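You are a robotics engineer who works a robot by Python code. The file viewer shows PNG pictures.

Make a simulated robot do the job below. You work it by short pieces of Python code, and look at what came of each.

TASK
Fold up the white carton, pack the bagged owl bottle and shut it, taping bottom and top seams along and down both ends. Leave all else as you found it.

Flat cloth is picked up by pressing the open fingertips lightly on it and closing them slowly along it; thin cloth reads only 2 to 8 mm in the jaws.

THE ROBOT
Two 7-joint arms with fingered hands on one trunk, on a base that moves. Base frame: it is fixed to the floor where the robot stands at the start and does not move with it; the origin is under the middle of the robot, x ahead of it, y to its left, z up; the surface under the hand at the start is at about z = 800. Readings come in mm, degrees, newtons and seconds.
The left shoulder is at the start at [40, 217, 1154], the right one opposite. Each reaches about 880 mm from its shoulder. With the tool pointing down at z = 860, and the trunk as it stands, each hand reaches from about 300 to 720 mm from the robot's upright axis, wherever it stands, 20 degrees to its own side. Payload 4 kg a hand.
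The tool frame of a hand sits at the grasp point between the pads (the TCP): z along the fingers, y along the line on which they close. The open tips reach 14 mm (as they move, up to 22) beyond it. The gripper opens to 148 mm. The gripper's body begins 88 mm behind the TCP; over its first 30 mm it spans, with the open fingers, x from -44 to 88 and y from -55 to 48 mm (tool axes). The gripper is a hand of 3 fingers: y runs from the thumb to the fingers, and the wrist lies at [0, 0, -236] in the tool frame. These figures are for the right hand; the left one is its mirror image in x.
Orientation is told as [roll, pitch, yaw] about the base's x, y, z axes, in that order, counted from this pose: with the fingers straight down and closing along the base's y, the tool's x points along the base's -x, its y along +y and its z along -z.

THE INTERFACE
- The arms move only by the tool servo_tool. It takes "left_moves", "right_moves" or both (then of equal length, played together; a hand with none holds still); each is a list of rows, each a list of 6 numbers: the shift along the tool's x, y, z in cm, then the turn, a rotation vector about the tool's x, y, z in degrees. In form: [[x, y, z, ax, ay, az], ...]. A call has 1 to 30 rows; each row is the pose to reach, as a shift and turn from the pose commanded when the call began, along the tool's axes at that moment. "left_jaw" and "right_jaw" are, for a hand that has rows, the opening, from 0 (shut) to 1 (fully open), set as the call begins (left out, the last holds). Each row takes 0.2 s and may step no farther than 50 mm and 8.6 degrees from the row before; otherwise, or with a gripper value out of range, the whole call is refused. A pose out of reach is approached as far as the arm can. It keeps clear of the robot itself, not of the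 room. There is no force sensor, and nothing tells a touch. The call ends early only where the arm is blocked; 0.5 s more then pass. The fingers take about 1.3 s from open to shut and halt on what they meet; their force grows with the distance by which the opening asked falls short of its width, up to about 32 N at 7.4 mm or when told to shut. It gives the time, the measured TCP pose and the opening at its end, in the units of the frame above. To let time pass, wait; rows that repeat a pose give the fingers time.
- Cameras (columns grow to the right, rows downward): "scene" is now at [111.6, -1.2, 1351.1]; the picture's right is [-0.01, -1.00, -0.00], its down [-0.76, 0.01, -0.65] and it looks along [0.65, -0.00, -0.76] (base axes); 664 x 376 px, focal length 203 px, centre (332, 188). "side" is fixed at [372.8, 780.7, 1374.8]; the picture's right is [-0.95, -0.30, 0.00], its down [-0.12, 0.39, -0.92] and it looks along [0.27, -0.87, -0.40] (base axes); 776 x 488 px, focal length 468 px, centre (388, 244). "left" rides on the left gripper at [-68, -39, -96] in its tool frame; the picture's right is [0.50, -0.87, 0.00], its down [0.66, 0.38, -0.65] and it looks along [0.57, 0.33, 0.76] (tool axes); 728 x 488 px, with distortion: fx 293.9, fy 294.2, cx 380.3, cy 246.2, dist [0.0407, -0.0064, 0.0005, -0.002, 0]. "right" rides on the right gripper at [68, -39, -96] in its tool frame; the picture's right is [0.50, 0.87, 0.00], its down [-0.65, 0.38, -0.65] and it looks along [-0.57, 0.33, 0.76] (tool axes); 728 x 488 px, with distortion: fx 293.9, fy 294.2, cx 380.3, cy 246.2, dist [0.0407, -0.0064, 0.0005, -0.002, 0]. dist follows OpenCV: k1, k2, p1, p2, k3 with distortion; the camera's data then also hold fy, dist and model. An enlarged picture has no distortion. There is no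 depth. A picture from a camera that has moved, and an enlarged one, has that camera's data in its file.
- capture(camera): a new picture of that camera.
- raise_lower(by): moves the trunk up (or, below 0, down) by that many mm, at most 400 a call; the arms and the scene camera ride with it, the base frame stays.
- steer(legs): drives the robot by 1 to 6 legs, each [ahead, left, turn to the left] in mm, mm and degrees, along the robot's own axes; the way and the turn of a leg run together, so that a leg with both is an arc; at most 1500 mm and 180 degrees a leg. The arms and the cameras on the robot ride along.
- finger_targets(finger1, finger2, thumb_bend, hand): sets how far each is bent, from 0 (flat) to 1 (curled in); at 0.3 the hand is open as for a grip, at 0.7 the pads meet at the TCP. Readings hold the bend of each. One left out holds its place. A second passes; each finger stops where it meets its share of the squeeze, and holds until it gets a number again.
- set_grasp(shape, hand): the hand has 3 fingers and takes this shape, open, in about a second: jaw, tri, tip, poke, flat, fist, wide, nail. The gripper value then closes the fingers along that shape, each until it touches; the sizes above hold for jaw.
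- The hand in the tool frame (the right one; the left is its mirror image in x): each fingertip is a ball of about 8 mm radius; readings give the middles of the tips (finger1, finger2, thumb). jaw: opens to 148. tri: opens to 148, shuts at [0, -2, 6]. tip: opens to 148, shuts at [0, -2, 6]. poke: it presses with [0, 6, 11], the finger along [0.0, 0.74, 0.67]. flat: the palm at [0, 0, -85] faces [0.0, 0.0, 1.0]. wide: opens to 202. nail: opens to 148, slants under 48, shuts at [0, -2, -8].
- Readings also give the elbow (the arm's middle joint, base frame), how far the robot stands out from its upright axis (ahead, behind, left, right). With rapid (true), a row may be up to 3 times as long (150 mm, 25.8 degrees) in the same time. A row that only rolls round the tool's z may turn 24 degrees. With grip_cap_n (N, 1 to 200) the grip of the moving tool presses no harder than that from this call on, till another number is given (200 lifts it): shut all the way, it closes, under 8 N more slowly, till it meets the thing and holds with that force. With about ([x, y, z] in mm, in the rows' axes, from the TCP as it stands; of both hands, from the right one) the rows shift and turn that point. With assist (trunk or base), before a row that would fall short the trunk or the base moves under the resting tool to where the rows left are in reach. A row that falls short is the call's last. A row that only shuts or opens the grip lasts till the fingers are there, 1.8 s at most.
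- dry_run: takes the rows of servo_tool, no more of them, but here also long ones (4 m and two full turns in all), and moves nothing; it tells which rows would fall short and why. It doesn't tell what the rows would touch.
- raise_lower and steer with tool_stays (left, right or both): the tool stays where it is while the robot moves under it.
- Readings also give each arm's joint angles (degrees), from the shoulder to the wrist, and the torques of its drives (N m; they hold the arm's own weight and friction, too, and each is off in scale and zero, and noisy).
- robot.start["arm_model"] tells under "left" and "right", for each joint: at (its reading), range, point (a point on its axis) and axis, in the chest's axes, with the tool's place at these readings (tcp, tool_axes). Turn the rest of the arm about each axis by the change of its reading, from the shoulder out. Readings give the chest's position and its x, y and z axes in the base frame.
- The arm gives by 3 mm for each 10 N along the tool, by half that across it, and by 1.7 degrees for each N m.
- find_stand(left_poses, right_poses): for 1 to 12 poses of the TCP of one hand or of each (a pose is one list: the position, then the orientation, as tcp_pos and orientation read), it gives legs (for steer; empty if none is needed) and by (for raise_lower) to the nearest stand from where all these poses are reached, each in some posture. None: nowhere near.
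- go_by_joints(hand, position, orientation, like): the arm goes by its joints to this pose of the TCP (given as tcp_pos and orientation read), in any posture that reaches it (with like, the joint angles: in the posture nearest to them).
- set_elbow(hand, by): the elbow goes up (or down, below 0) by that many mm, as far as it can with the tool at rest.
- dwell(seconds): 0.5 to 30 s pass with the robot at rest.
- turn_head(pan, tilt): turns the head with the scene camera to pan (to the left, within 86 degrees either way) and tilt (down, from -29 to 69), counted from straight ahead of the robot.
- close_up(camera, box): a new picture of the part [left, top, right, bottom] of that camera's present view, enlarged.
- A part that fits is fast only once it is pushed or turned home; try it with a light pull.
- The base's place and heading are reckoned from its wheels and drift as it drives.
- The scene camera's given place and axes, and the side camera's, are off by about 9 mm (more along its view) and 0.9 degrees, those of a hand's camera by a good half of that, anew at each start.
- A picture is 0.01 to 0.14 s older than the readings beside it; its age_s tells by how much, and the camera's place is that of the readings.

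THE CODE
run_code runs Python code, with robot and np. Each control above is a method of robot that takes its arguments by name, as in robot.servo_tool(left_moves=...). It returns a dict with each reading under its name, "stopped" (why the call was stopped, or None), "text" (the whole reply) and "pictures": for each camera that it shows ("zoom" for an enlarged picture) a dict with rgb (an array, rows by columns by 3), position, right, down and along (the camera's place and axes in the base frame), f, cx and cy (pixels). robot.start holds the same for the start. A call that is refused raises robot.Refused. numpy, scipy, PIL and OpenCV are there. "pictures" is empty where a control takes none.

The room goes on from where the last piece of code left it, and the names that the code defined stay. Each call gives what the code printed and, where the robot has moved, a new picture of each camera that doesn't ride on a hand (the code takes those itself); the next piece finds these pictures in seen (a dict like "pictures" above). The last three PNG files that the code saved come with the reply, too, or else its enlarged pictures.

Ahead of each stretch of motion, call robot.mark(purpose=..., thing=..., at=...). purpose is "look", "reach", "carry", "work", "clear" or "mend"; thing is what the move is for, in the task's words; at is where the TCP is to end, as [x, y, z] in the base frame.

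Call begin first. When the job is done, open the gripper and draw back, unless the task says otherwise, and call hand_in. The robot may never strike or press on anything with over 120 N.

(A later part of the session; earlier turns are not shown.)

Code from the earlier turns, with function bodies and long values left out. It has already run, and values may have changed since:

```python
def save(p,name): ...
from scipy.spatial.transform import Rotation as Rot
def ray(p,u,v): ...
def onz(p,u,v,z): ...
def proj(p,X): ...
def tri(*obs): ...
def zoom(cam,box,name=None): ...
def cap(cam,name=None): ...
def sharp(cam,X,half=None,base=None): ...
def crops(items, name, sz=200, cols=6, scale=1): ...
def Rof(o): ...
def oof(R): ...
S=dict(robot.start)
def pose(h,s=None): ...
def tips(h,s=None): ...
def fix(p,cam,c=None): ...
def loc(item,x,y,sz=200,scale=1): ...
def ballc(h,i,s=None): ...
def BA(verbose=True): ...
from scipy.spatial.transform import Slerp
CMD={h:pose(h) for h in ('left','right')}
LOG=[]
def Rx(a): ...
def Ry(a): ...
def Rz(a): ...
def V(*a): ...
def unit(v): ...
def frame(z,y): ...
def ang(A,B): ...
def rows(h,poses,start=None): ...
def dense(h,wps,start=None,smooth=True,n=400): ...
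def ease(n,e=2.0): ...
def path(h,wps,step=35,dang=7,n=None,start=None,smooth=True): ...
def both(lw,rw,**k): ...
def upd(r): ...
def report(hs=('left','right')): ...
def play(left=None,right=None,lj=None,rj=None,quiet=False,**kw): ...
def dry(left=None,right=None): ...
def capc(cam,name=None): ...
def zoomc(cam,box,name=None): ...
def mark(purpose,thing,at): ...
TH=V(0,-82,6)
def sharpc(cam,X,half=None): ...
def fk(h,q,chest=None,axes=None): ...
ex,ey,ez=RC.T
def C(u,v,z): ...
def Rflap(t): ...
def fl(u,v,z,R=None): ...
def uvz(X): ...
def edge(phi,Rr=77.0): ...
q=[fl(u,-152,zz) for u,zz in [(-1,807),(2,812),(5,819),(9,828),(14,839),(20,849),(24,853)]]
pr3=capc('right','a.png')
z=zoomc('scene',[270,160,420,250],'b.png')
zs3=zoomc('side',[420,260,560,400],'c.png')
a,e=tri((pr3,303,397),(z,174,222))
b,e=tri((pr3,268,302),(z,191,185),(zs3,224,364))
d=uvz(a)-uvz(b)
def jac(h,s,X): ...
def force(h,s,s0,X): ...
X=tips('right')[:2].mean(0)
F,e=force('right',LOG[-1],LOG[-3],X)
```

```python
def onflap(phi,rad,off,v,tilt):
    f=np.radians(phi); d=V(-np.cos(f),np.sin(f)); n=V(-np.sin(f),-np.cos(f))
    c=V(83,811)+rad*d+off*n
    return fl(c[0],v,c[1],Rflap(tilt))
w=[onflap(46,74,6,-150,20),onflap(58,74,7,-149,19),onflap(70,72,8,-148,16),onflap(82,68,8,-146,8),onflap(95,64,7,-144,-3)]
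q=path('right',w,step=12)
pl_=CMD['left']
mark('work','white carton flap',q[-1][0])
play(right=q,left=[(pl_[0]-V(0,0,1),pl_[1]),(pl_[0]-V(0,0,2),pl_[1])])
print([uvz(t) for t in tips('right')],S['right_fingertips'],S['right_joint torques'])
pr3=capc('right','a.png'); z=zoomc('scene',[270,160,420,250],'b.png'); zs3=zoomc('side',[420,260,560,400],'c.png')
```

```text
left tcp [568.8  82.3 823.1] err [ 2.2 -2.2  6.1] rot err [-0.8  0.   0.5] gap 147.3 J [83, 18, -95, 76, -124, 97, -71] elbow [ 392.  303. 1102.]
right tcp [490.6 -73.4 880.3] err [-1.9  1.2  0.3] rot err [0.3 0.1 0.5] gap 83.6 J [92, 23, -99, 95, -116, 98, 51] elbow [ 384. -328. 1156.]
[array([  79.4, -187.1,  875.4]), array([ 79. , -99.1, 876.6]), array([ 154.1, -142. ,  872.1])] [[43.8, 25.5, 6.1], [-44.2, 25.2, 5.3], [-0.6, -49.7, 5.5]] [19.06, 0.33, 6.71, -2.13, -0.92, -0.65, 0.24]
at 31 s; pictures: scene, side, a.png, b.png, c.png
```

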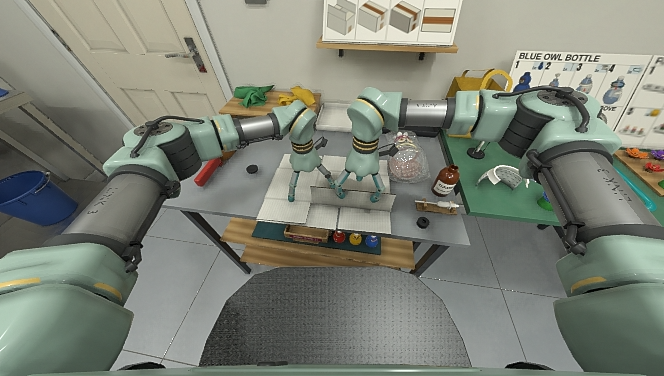

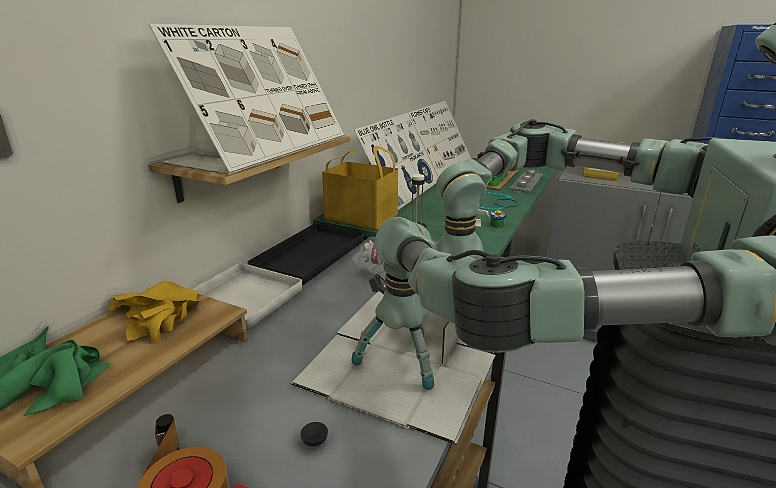

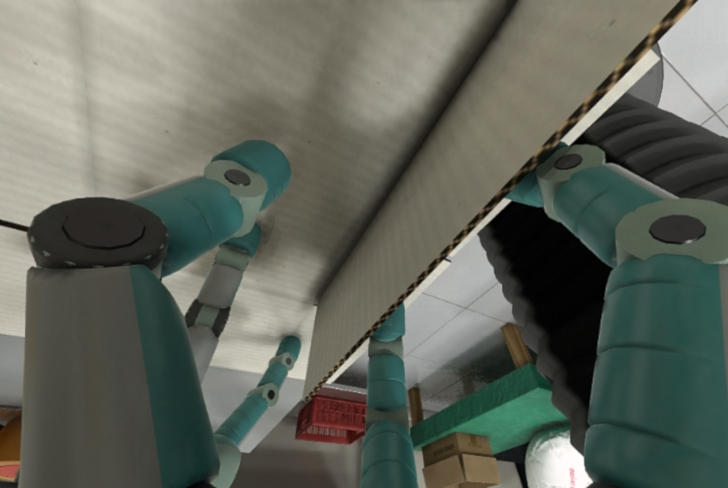

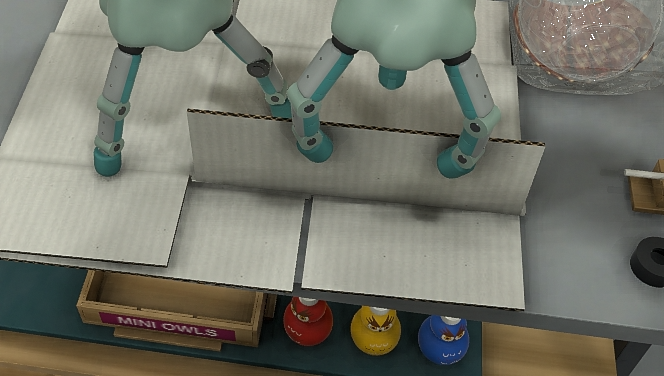

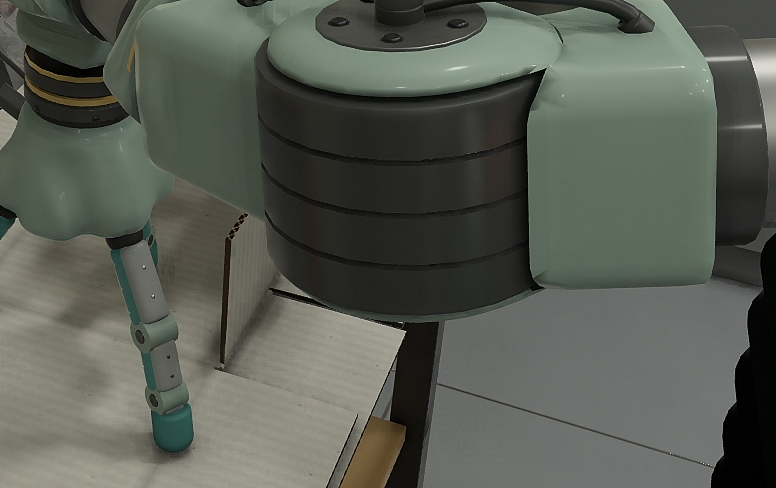

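```python
w=[onflap(106,64,7,-143,-10),onflap(116,64,7,-143,-17)]
q=path('right',w,step=12)
q+=path('right',[onflap(103,58,9,-143,-10),onflap(92,44,9,-143,-2)],step=12,start=q[-1])
mark('work','white carton flap',q[-1][0])
play(right=q)
print([uvz(t) for t in tips('right')],S['right_fingertips'],S['right_joint torques'],S['chest position'])
pr3=capc('right','a.png'); z=zoomc('scene',[270,160,420,250],'b.png'); zs3=zoomc('side',[420,260,560,400],'c.png')
```

```text
right tcp [485.5 -71.8 861. ] err [-1.1  0.9  0.6] rot err [ 0.3 -0.   0.1] gap 83.7 J [91, 23, -100, 97, -118, 96, 54] elbow [ 388. -334. 1143.]
[array([  73.9, -186.1,  855.6]), array([ 74.3, -98.6, 855.9]), array([ 149. , -141.6,  853.8])] [[43.8, 25.5, 6.1], [-43.7, 25.0, 6.2], [-0.6, -49.7, 5.5]] [18.49, 1.45, 6.17, -1.02, -0.71, -0.32, 0.24] [3.6, 0.8, 1146.3]
at 33 s; pictures: scene, side, a.png, b.png, c.png
```

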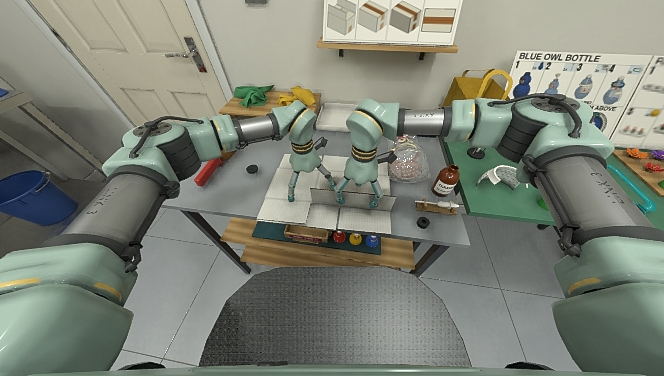

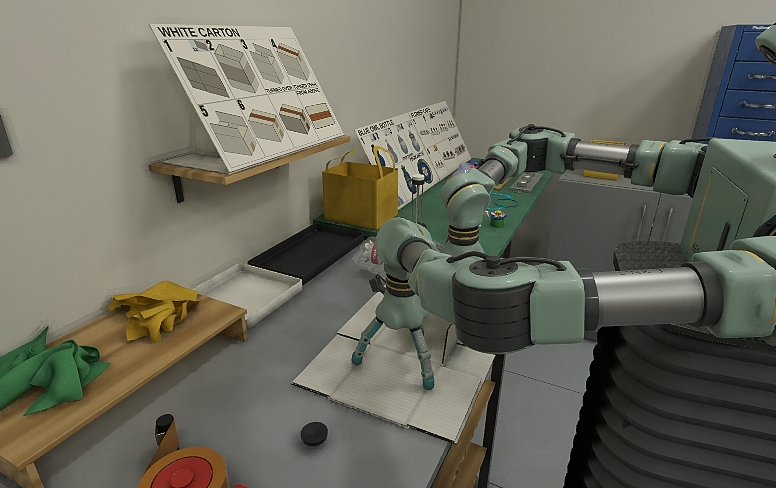

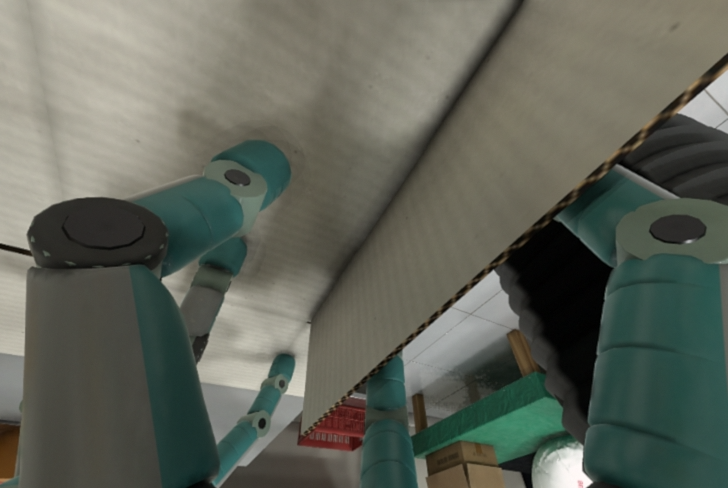

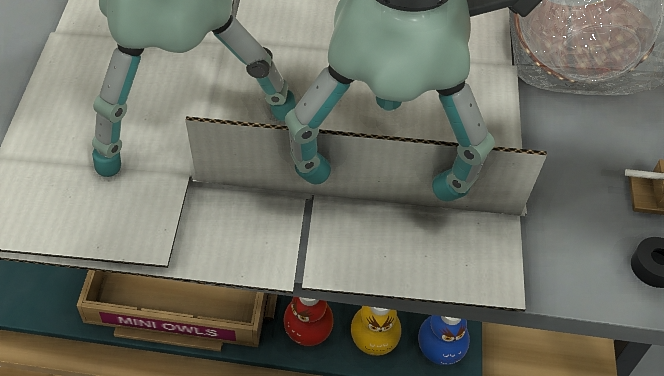

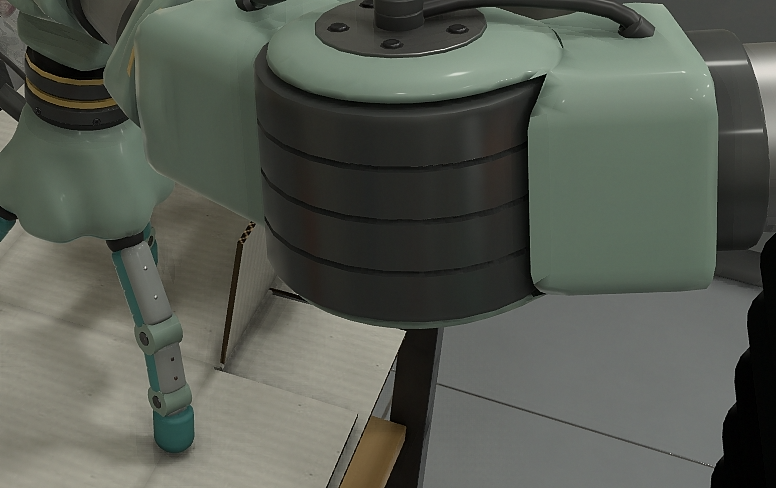

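```python
mark('reach','white carton flap',CMD['right'][0])
r=robot.finger_targets(thumb_bend=0.85,hand='right'); upd(r); print(r['stopped'],S['right_fingertips'],S['right_bend'],S['right_joint torques']); report()
pr3=capc('right','a.png'); z=zoomc('scene',[270,160,420,250],'b.png')
```

```text
None [[43.8, 27.0, 5.6], [-43.4, 28.0, 6.3], [-0.1, 12.3, -9.1]] [0.47, 0.46, 0.9] [18.36, 1.29, 6.06, 0.02, 0.29, 0.48, 0.42]
left tcp [568.8  82.4 823.2] err [ 2.2 -2.1  6.2] rot err [-0.9 -0.3  0.5] gap 147.8 J [83, 18, -95, 76, -124, 97, -70] elbow [ 392.  305. 1104.]
right tcp [487.2 -73.7 859.6] err [ 0.6 -1.  -0.8] rot err [ 0.3 -0.4  0.4] gap 32.8 J [91, 23, -100, 97, -118, 96, 54] elbow [ 388. -334. 1143.]
at 35 s; pictures: scene, side, a.png, b.png
```

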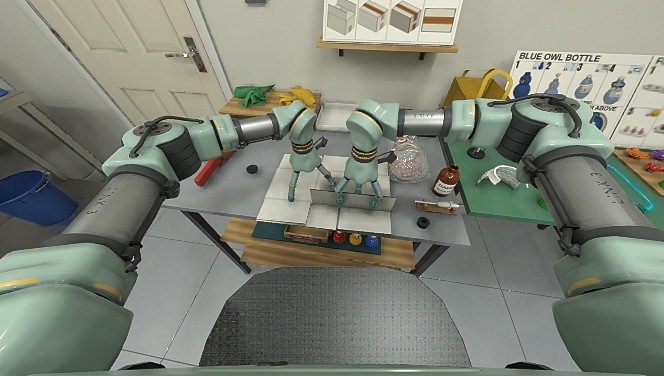

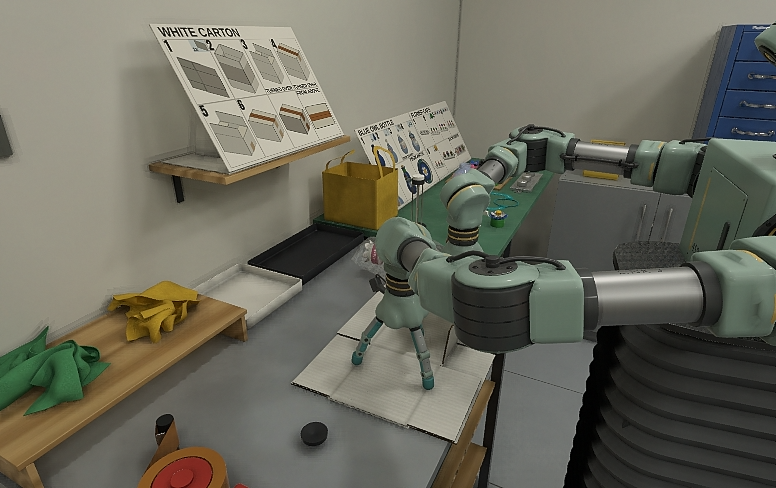

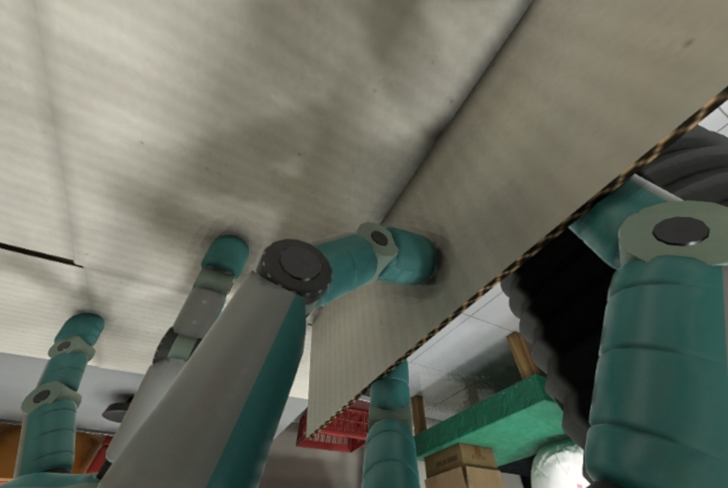

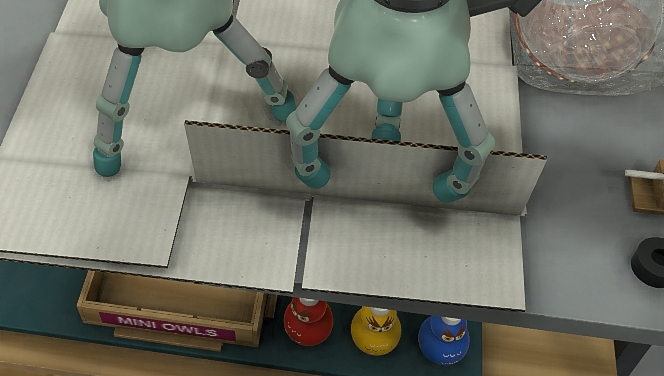

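```python
RL2=Rflap(10); RLc=CMD['left'][1]
sl=Slerp([0,1],Rot.from_matrix([RLc,RL2]))
def lth(u,v,z,R): return (C(u,v,z)-R@TH,R)
wl=[(CMD['left'][0]+V(0,4,35),RLc),(C(135,55,918),sl(.15).as_matrix()),(C(40,40,925),sl(.6).as_matrix()),lth(30,-30,880,RL2),lth(36,-42,835,RL2)]
q=path('left',wl); r=dry(left=q)
if 'every row is in reach' in r:
    mark('reach','white carton lower flap',wl[-1][0])
    play(left=q); report(['right'])
    print([uvz(t) for t in tips('left')],S['left_joint torques'])
    pr3=capc('right','a.png'); z=zoomc('scene',[250,150,420,260],'b.png'); pl3=capc('left','c.png')
```

```text
every row is in reach
left fingertips at the last pose, as now bent (base frame): [[331.0, 126.0, 812.0], [308.0, -14.0, 812.0], [439.0, 37.0, 833.0]]
left tcp [357.8  51.1 826. ] err [-0.5  0.4 -0.7] rot err [0.2 0.1 0.3] gap 147.3 J [76, 22, -94, 132, -154, 115, 62] elbow [ 380.  329. 1062.]
right tcp [487.3 -73.8 859.8] err [ 0.7 -1.1 -0.6] rot err [ 0.2 -0.2 -0.1] gap 35.4 J [91, 23, -100, 98, -118, 95, 55] elbow [ 388. -331. 1146.]
[array([-86.3,  29.4, 812.7]), array([ -84.7, -113.3,  812.5]), array([ 35.1, -41.9, 834.9])] [13.73, -0.23, 5.76, 1.06, -0.28, -0.15, 0.05]
at 39 s; pictures: scene, side, a.png, b.png, c.png
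```

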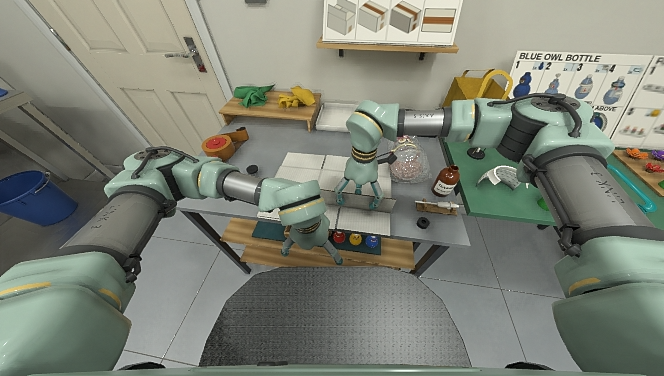

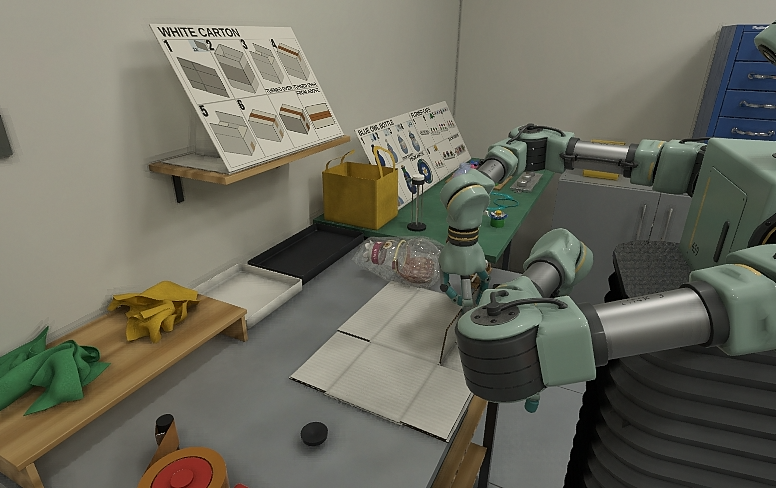

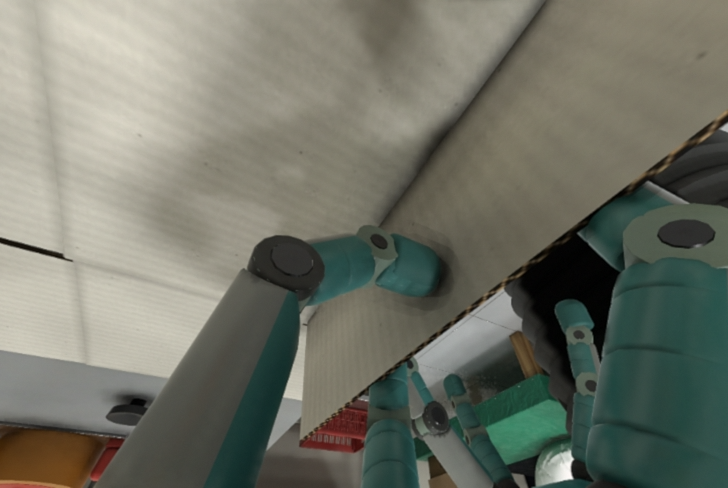

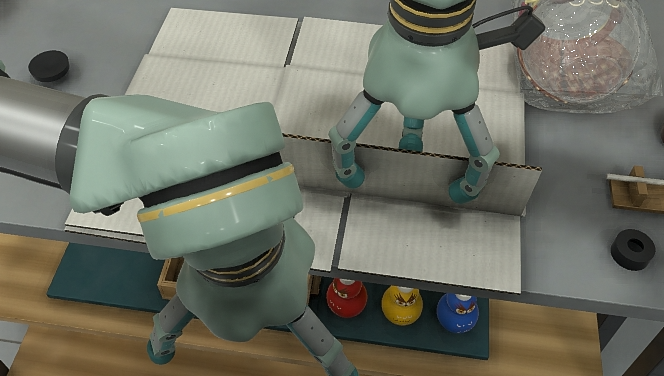

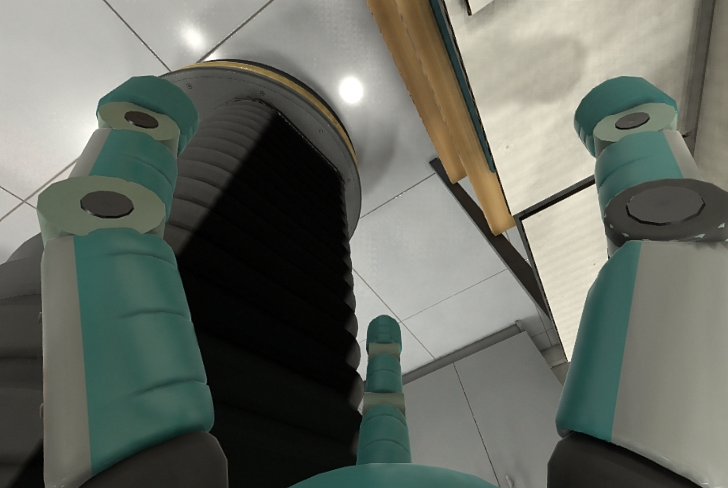

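```python
print(S['right_fingertips'],[uvz(onz(pl3,u,v,804)) for u,v in [(513,215),(592,176),(468,12)]])
Sfree=dict(S)
q=path('left',[lth(40,-42,812,RL2),lth(40,-42,805,RL2)],step=15)
mark('work','white carton lower flap',q[-1][0])
play(left=q)
F,e=force('left',S,Sfree,tips('left')[2]); print(F,e,uvz(tips('left')[2]),S['left_fingertips'])
```

```text
[[44.3, 28.7, 4.9], [-43.5, 26.7, 6.7], [-0.4, 13.0, -13.1]] [array([  8.3, -85.4, 804. ]), array([ 47.7, -87. , 804. ]), array([ 14.9,   3.6, 804. ])]
left tcp [362.2  49.  798.7] err [-0. -1.  2.] rot err [-0.2 -1.   0.2] gap 147.7 J [75, 22, -99, 130, -156, 109, 65] elbow [ 377.  327. 1053.]
[-1.8  0.4  5.6] [0.14, 0.18, -0.8, 0.38, -0.12, 0.01, -0.03] [ 40.9 -42.5 810. ] [[-71.2, 41.3, 6.5], [71.5, 40.4, 6.4], [-0.2, -83.2, 4.7]]
at 40 s; pictures: scene, side
```

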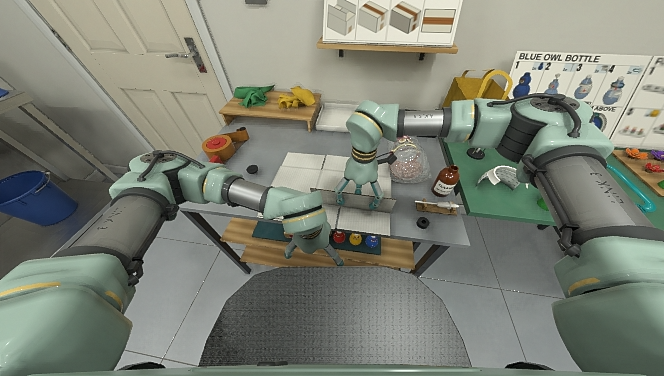

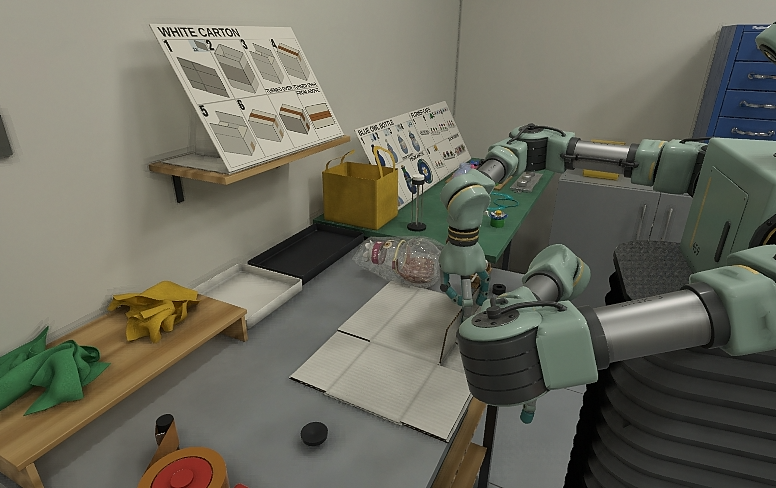

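```python
play(left=[lth(40,-42,801,RL2),lth(40,-42,797,RL2)],quiet=True)
F,e=force('left',S,Sfree,tips('left')[2]); print(F,uvz(tips('left')[2]),S['left_fingertips'][2])
PA,RA=CMD['right']; W=160
def arc(th): t=np.radians(th); return (PA+W*(np.cos(np.radians(2))-np.cos(t))*ey+W*(np.sin(t)-np.sin(np.radians(2)))*ez,RA)
q=[arc(t) for t in (3.5,7,12,18,25,32,38,43,45)]
mark('work','white carton',q[-1][0])
play(right=q); report(['left'])
F,e=force('left',S,Sfree,tips('left')[2]); print(F,uvz(tips('left')[2]),S['right_fingertips'],S['right_joint torques'])
pr3=capc('right','a.png'); z=zoomc('scene',[230,120,430,260],'b.png'); pl3=capc('left','c.png')
```

```text
[-4.1  1.6 13.6] [ 40.1 -42.3 808. ] [0.1, -83.5, 5.0]
right tcp [493.6 -28.2 967.1] err [-0.5 -1.7 -0.9] rot err [ 0.1 -0.3 -0.2] gap 35.3 J [101, 16, -97, 91, -110, 104, 51] elbow [ 392. -288. 1218.]
left tcp [361.8  48.8 794.3] err [-0.4 -1.2  5.6] rot err [-0.6 -2.9  0.2] gap 147.4 J [75, 22, -100, 130, -159, 109, 66] elbow [ 374.  330. 1051.]
[-2.7  1.1 16. ] [ 39.2 -42.8 807. ] [[44.3, 28.7, 4.9], [-43.5, 26.7, 6.7], [-0.4, 13.0, -13.1]] [19.66, -1.14, 7.52, -0.76, 0.98, 0.34, 0.05]
at 44 s; pictures: scene, side, a.png, b.png, c.png
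```

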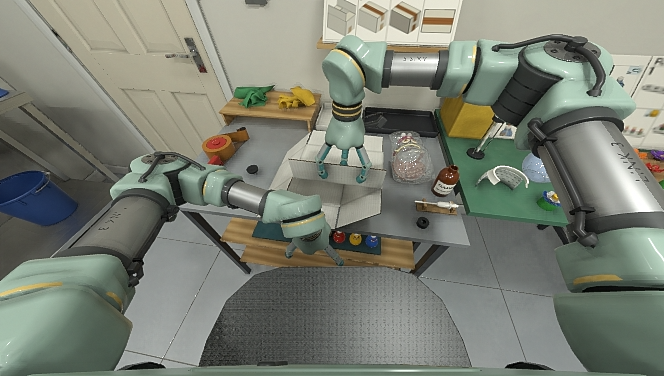

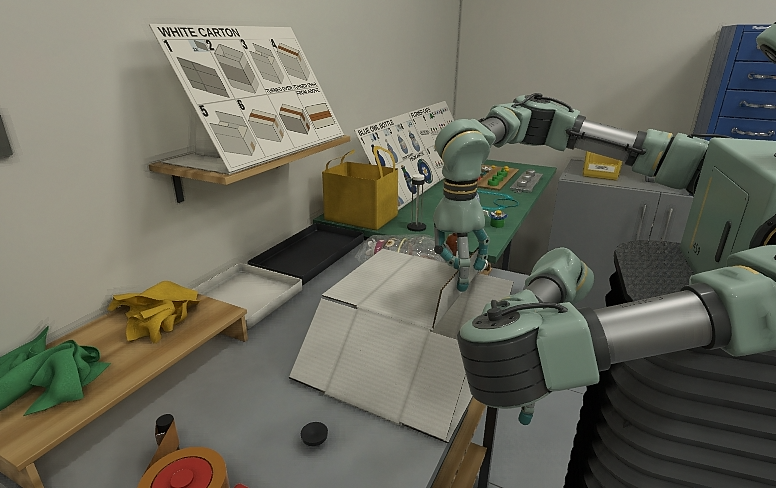

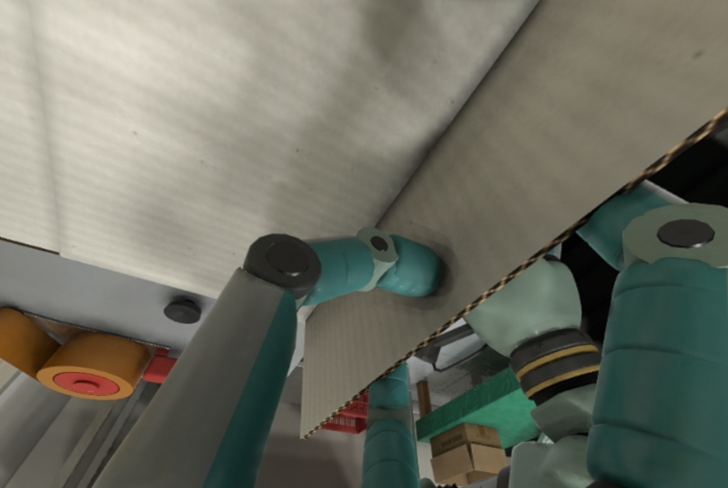

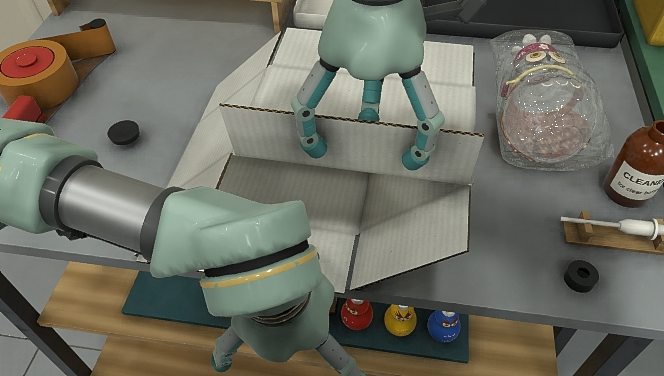

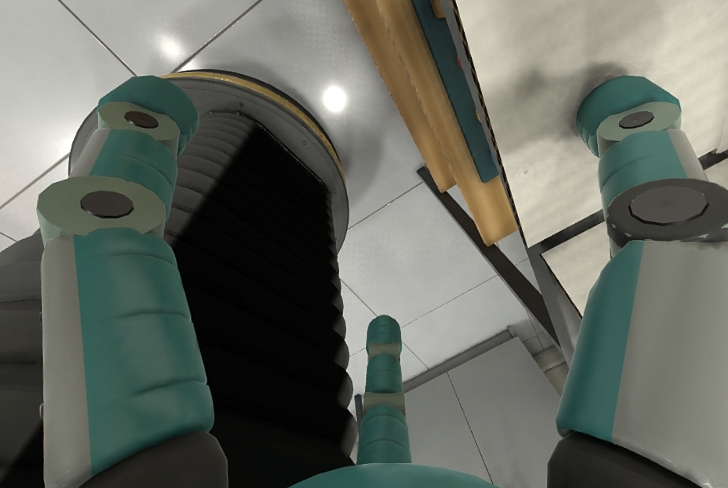

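```python
q=[arc(t) for t in (48,54,62,70,78,86,94,102,110,117,123,128,130)]
r=dry(right=q)
if 'every row is in reach' in r:
    mark('work','white carton',q[-1][0])
    play(right=q); report(['left'])
    F,e=force('left',S,Sfree,tips('left')[2]); print(F,uvz(tips('left')[2]),S['right_fingertips'],S['right_joint torques'])
    pr3=capc('right','a.png'); z=zoomc('scene',[180,100,420,260],'b.png'); pl3=capc('left','c.png')
```

```text
right hand would fall short: row 12, 13 (row 12: joint 2 at its end (1 is at the shoulder); short by 6.0 mm and 0.0 degrees; no clear posture reaches the last pose from here; it does with the base 71.0 mm ahead and 71.0 to the left; it does with the tool turned by [15.0, -2.0, -1.0] degrees about the base axes; with assist the robot looks for a place from which the rows are in reach)
right fingertips at the last pose, as now bent (base frame): [[493.0, 148.0, 973.0], [509.0, 235.0, 972.0], [516.0, 189.0, 991.0]]
at 44 s; pictures: scene, side
```

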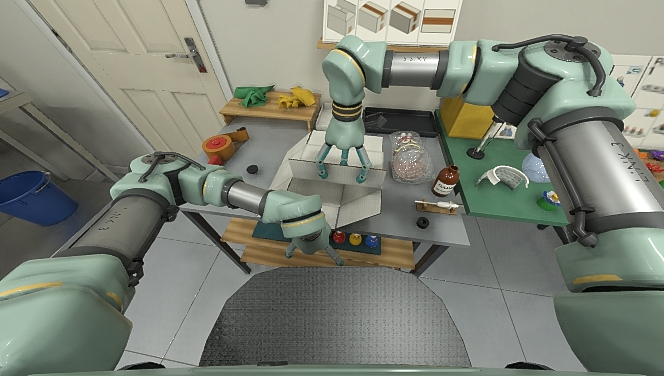

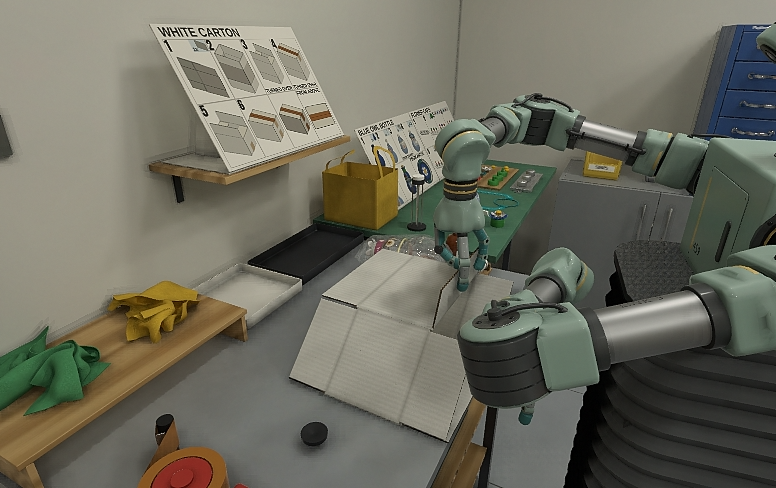

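```python
ths=(48,54,62,70,78,86,94,102,110,117,123,128,130)
sh=[30*np.clip((t-54)/66,0,1) for t in ths]
qr=[(arc(t)[0]-ey*s,RA) for t,s in zip(ths,sh)]
PLc=CMD['left'][0]; ql=[(PLc-ey*s,RL2) for s in sh]
r=dry(left=ql,right=qr)
if 'every row is in reach' in r:
    mark('work','white carton',qr[-1][0])
    play(left=ql,right=qr)
    F,e=force('left',S,Sfree,tips('left')[2]); print(F,uvz(tips('left')[2]),S['right_fingertips'],S['right_joint torques'])
    pr3=capc('right','a.png'); z=zoomc('scene',[180,100,420,260],'b.png'); pl3=capc('left','c.png')
```

```text
every row is in reach
left fingertips at the last pose, as now bent (base frame): [[330.0, 96.0, 774.0], [307.0, -44.0, 774.0], [438.0, 6.0, 795.0]]
right fingertips at the last pose, as now bent (base frame): [[488.0, 119.0, 973.0], [504.0, 205.0, 972.0], [511.0, 159.0, 991.0]]
left tcp [360.4  22.8 794.8] err [3.  2.4 6.1] rot err [-0.8 -2.9  1.4] gap 147.6 J [77, 17, -102, 128, -157, 108, 72] elbow [ 388.  295. 1058.]
right tcp [524.  158.4 979.3] err [-0.2  1.4  1.9] rot err [ 0.1 -0.4  0.3] gap 35.8 J [102, -18, -99, 46, -106, 108, 36] elbow [ 373.  -78. 1212.]
[ 0.9  7.9 16.7] [ 42.8 -66.9 808.2] [[44.0, 27.9, 4.6], [-43.9, 28.3, 5.7], [0.5, 13.4, -15.2]] [15.8, 1.41, 3.54, -1.18, 0.54, 0.63, 0.27]
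at 47 s; pictures: scene, side, a.png, b.png, c.png
```

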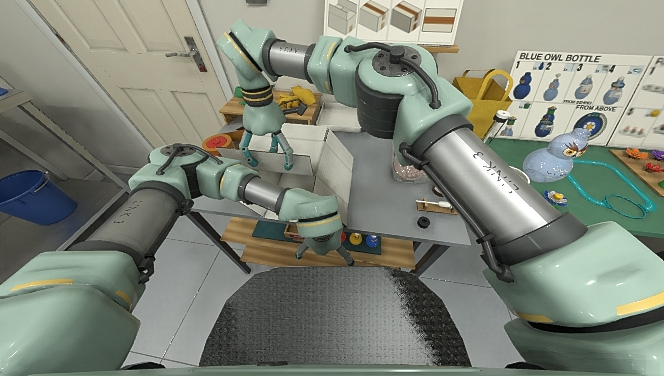

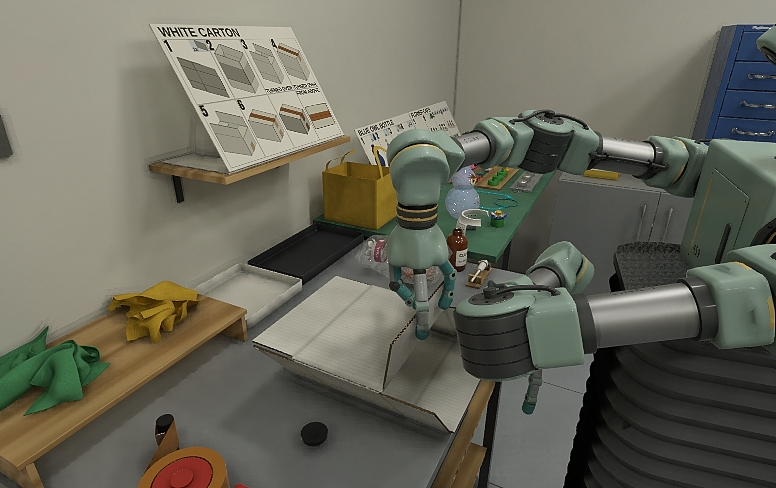

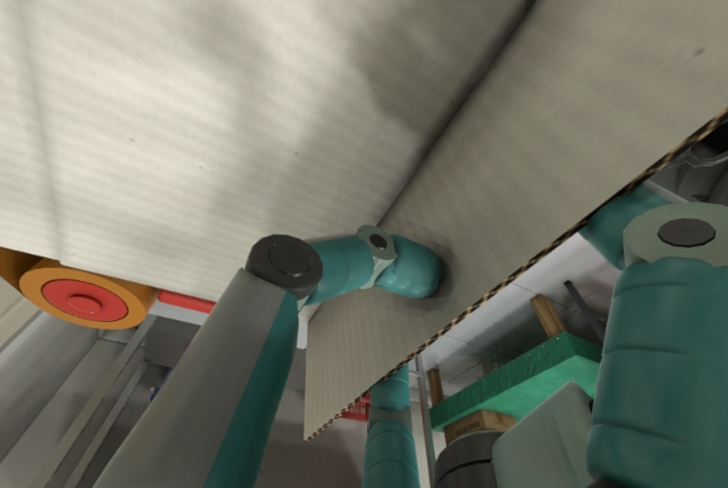

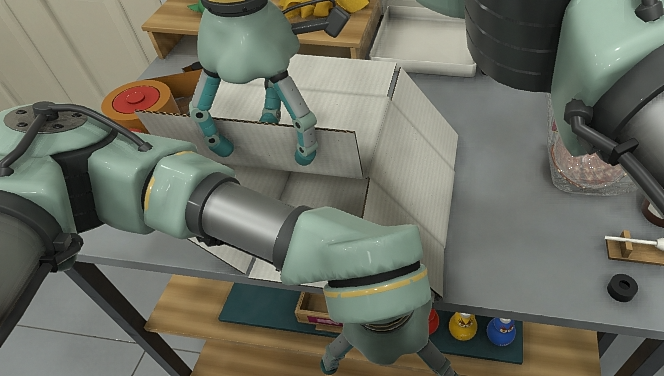

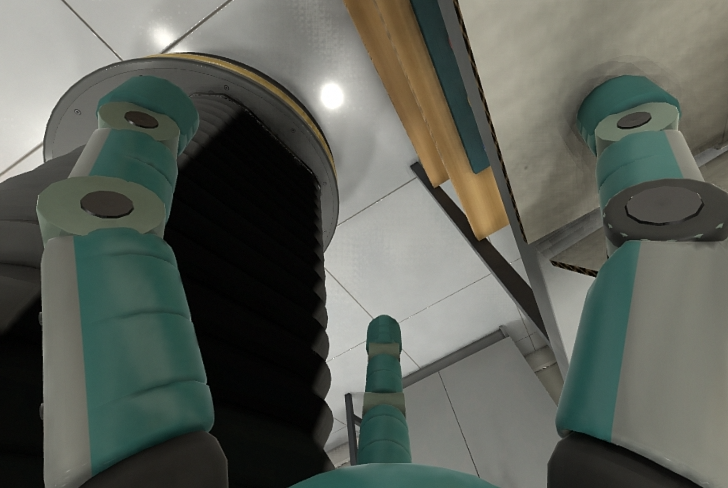

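```python
def wristforce(h,s,X,zero=(-0.1,-0.05,0.05)):
    J=jac(h,s,X)[4:]; return np.linalg.lstsq(J[:, :2],-(np.array(s[h+'_joint torques'][4:])-zero),rcond=None)[0]
F=wristforce('right',S,pose('right')[0]); print('at 127',F@ex[:2],F@ey[:2])
ths=(128,123,116,108,101,95,91,90)
qr=[(arc(t)[0]-ey*25,RA) for t in ths]
mark('work','white carton',qr[-1][0])
play(right=qr); report(['left'])
F=wristforce('right',S,pose('right')[0]); print('at 90',F@ex[:2],F@ey[:2],S['right_joint torques'],S['right_fingertips'])
F,e=force('left',S,Sfree,tips('left')[2]); print(F,uvz(tips('left')[2]))
pr3=capc('right','a.png'); z=zoomc('scene',[200,100,440,260],'b.png'); zs3=zoomc('side',[250,240,510,450],'c.png')
```

```text
at 127 3.2075535237290325 1.2036278770393805
right tcp [ 508.4   61.3 1014.2] err [ 0.   0.8 -0.6] rot err [ 0.1 -0.5  0.1] gap 35.0 J [106, 1, -95, 73, -108, 110, 45] elbow [ 393. -193. 1242.]
left tcp [361.   21.5 795.5] err [3.6 1.1 6.8] rot err [-0.7 -2.9  1.5] gap 147.3 J [77, 17, -102, 128, -157, 108, 72] elbow [ 387.  293. 1058.]
at 90 4.3781069465755476 0.5817241066212601 [19.9, 1.87, 6.59, -1.04, 0.91, 0.67, 0.28] [[44.0, 27.9, 4.6], [-43.9, 28.3, 5.7], [-0.4, 12.9, -14.5]]
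[ 1.9  6.4 15.7] [ 42.4 -68.7 808.6]
at 49 s; pictures: scene, side, a.png, b.png, c.png
```

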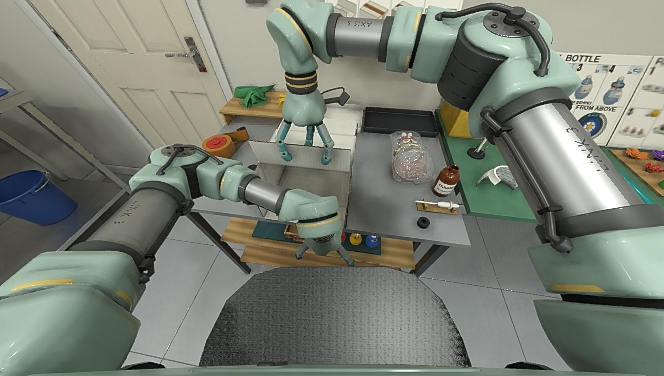

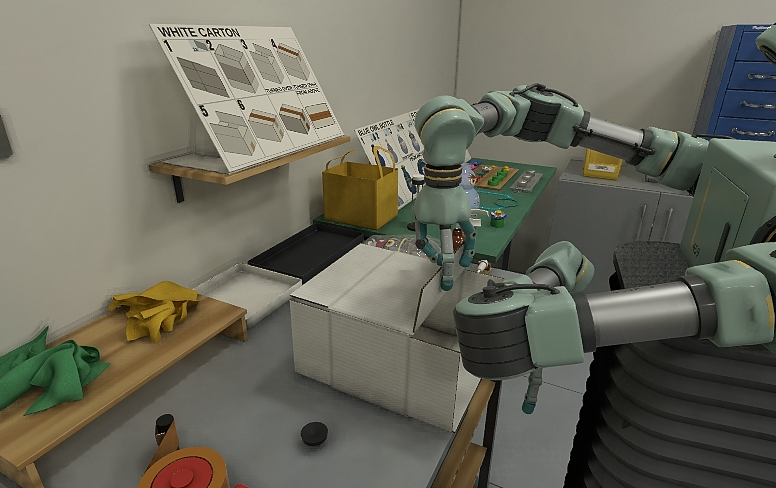

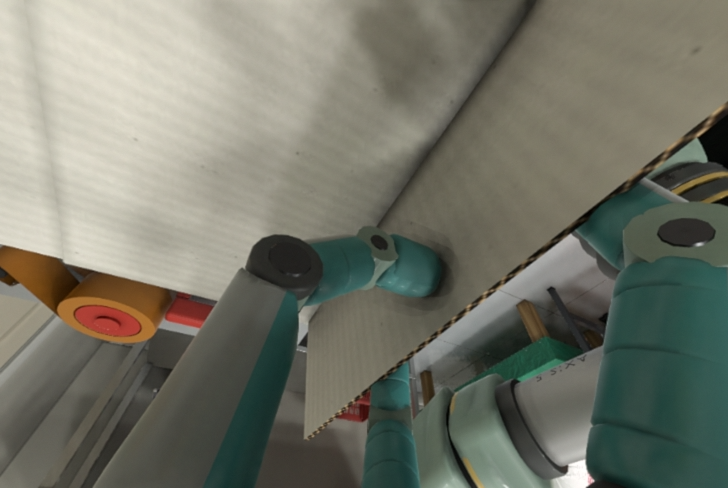

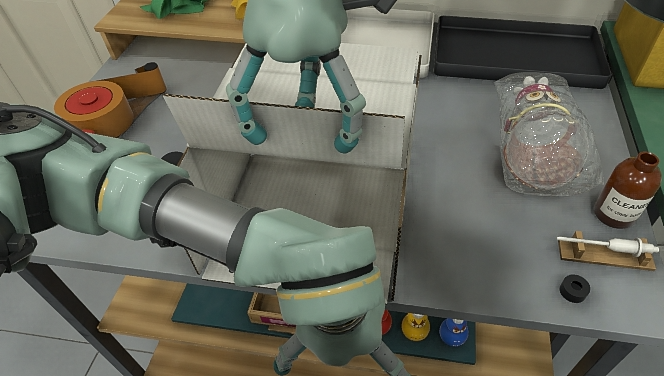

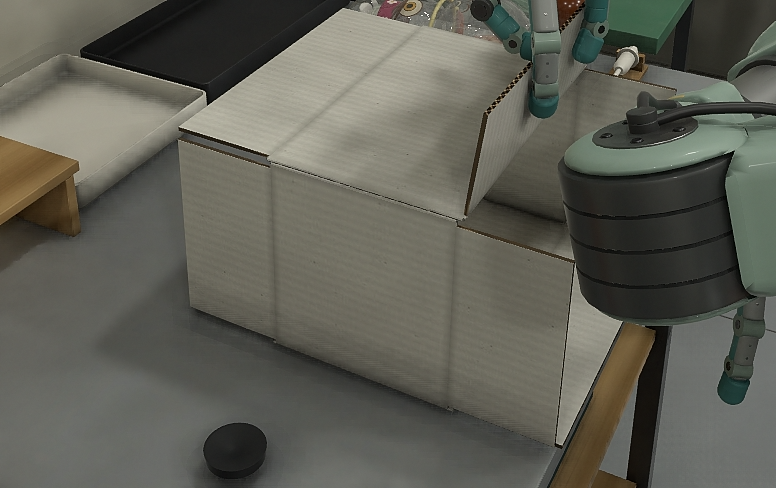

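```python
pR,RRc=CMD['right']
q=[(pR,RRc)]*3+path('right',[(pR+V(-4,0,35),RRc),(pR+V(-6,-15,70),RRc)],step=20)
mark('clear','white carton',q[-1][0])
play(right=q,rj=0.7); print(S['right_fingertips'],S['right_joint torques'])
pr3=capc('right','a.png'); z=zoomc('scene',[200,100,440,260],'b.png'); zs3=zoomc('side',[250,240,510,450],'c.png')
```

```text
right tcp [ 501.4   46.  1084.1] err [-1.   0.5 -0.7] rot err [0. 0. 0.] gap 106.6 J [113, 3, -95, 71, -104, 116, 39] elbow [ 377. -203. 1294.]
[[52.5, 30.6, 5.5], [-51.7, 30.9, 6.5], [-0.3, -59.7, 6.0]] [18.47, 2.41, 5.58, -2.22, 0.02, 0.02, 0.05]
at 57 s; pictures: scene, side, a.png, b.png, c.png
```

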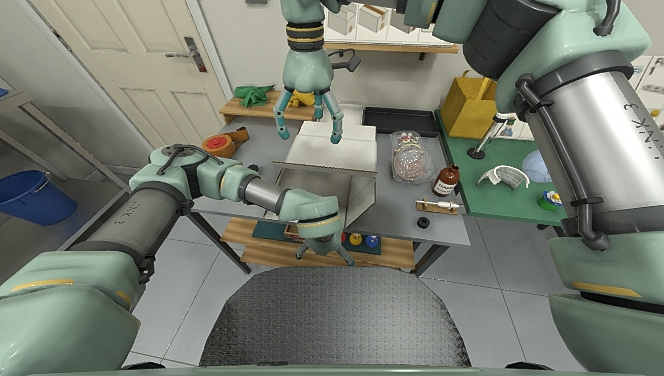

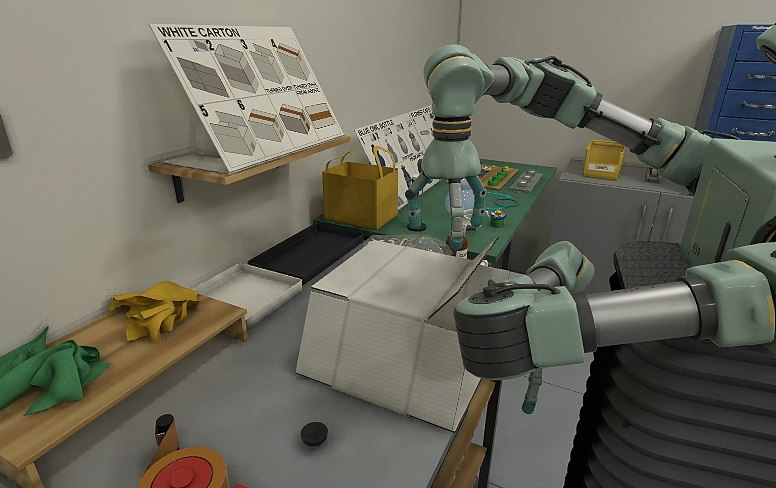

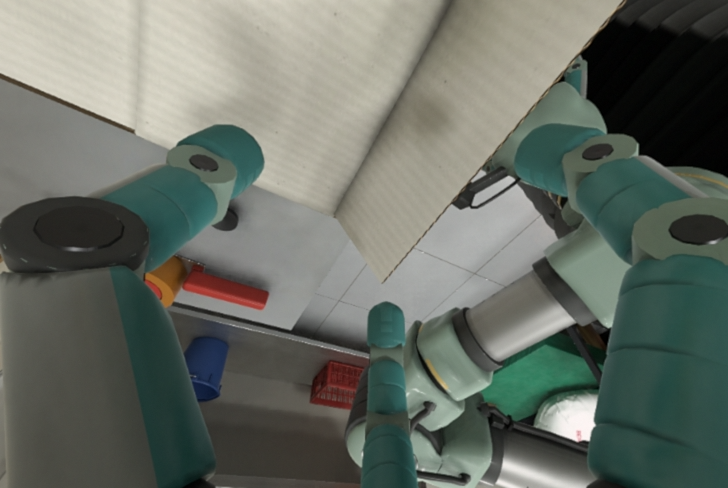

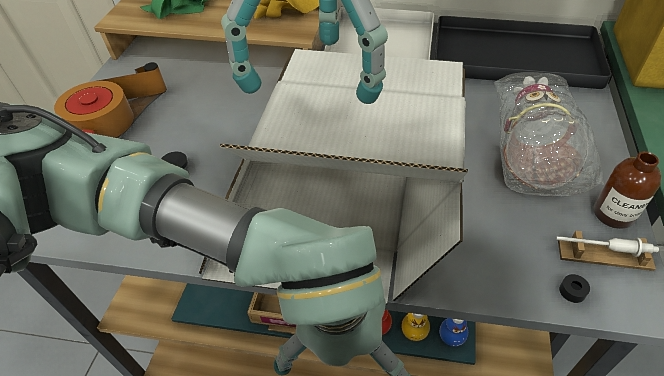

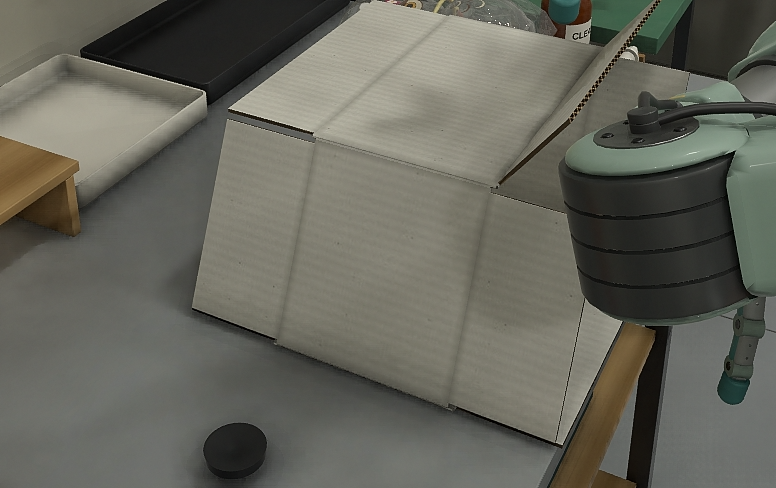

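```python
a,e=tri((pr3,336,217),(zs3,498,184)); print('hinge L',uvz(a),e)
b,e=tri((pr3,384,282),(z,220,146),(zs3,572,117)); print('flap tip L',uvz(b),e)
c,e=tri((z,294,50),(zs3,229,110)); print('far tip L',uvz(c),e)
d,e=tri((z,464,63),(zs3,371,2)); print('far tip R',uvz(d),e)
print('bottom',[uvz(onz(zs3,u,v,801)) for u,v in [(193,309),(277,344),(450,409),(562,446)]])
dd=uvz(b)-uvz(a); print('psi',np.degrees(np.arctan2(dd[2],-dd[0])))
print('B top near',uvz(tri((z,462,241),(zs3,690,72))[0]))
```

```text
hinge L [ 88.7  68.5 952.9] [1.5, 1.5]
flap tip L [  41.2   64.5 1016.3] [1.0, 1.3, 1.2]
far tip L [320.9  68.9 951.6] [0.0, 0.0]
far tip R [ 330.  -178.7  947.7] [0.5, 0.5]
bottom [array([321.4, 132.7, 801. ]), array([239.2, 135.6, 801. ]), array([ 92.9, 134.8, 801. ]), array([ 10.5, 130.1, 801. ])]
psi 53.154688962318765
B top near [  16.1 -183.9  943.3]
at 57 s; pictures: none, as the robot has not moved
```

```python
pl0=CMD['left'][0]
wl=[(pl0+V(0,0,22),RL2),lth(42,-5,826,RL2),lth(44,58,820,RL2),lth(44,60,798,RL2)]
def onD(th,psi,rad,off,tilt=15,vc=-120,sh=0):
    f=np.radians(psi); d=V(-np.cos(f),np.sin(f)); n=V(-np.sin(f),-np.cos(f)); t=np.radians(th)
    c=V(89,804+160*np.sin(t))+rad*d+off*n
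    return fl(c[0],vc+160*(np.cos(np.radians(67))-np.cos(t))-sh,c[1],Rflap(tilt))
wr=[fl(45,-70,1075,Rflap(6)),fl(14,-118,1040,Rflap(15)),onD(67,46,72,10)]
q=both(wl,wr,step=25)
seq=[(67,60),(68,80),(71,100),(77,118),(90,128),(110,135),(130,142),(146,148)]
ex2=[onD(t,p,72-13*(p-53)/95,7.5) for t,p in seq]
dry(left=q['left'],right=q['right']+ex2);
```

```text
every row is in reach
left fingertips at the last pose, as now bent (base frame): [[355.0, 225.0, 775.0], [332.0, 85.0, 775.0], [464.0, 136.0, 797.0]]
right fingertips at the last pose, as now bent (base frame): [[542.0, 87.0, 929.0], [558.0, 190.0, 929.0], [636.0, 124.0, 953.0]]
at 57 s; pictures: scene, side
```

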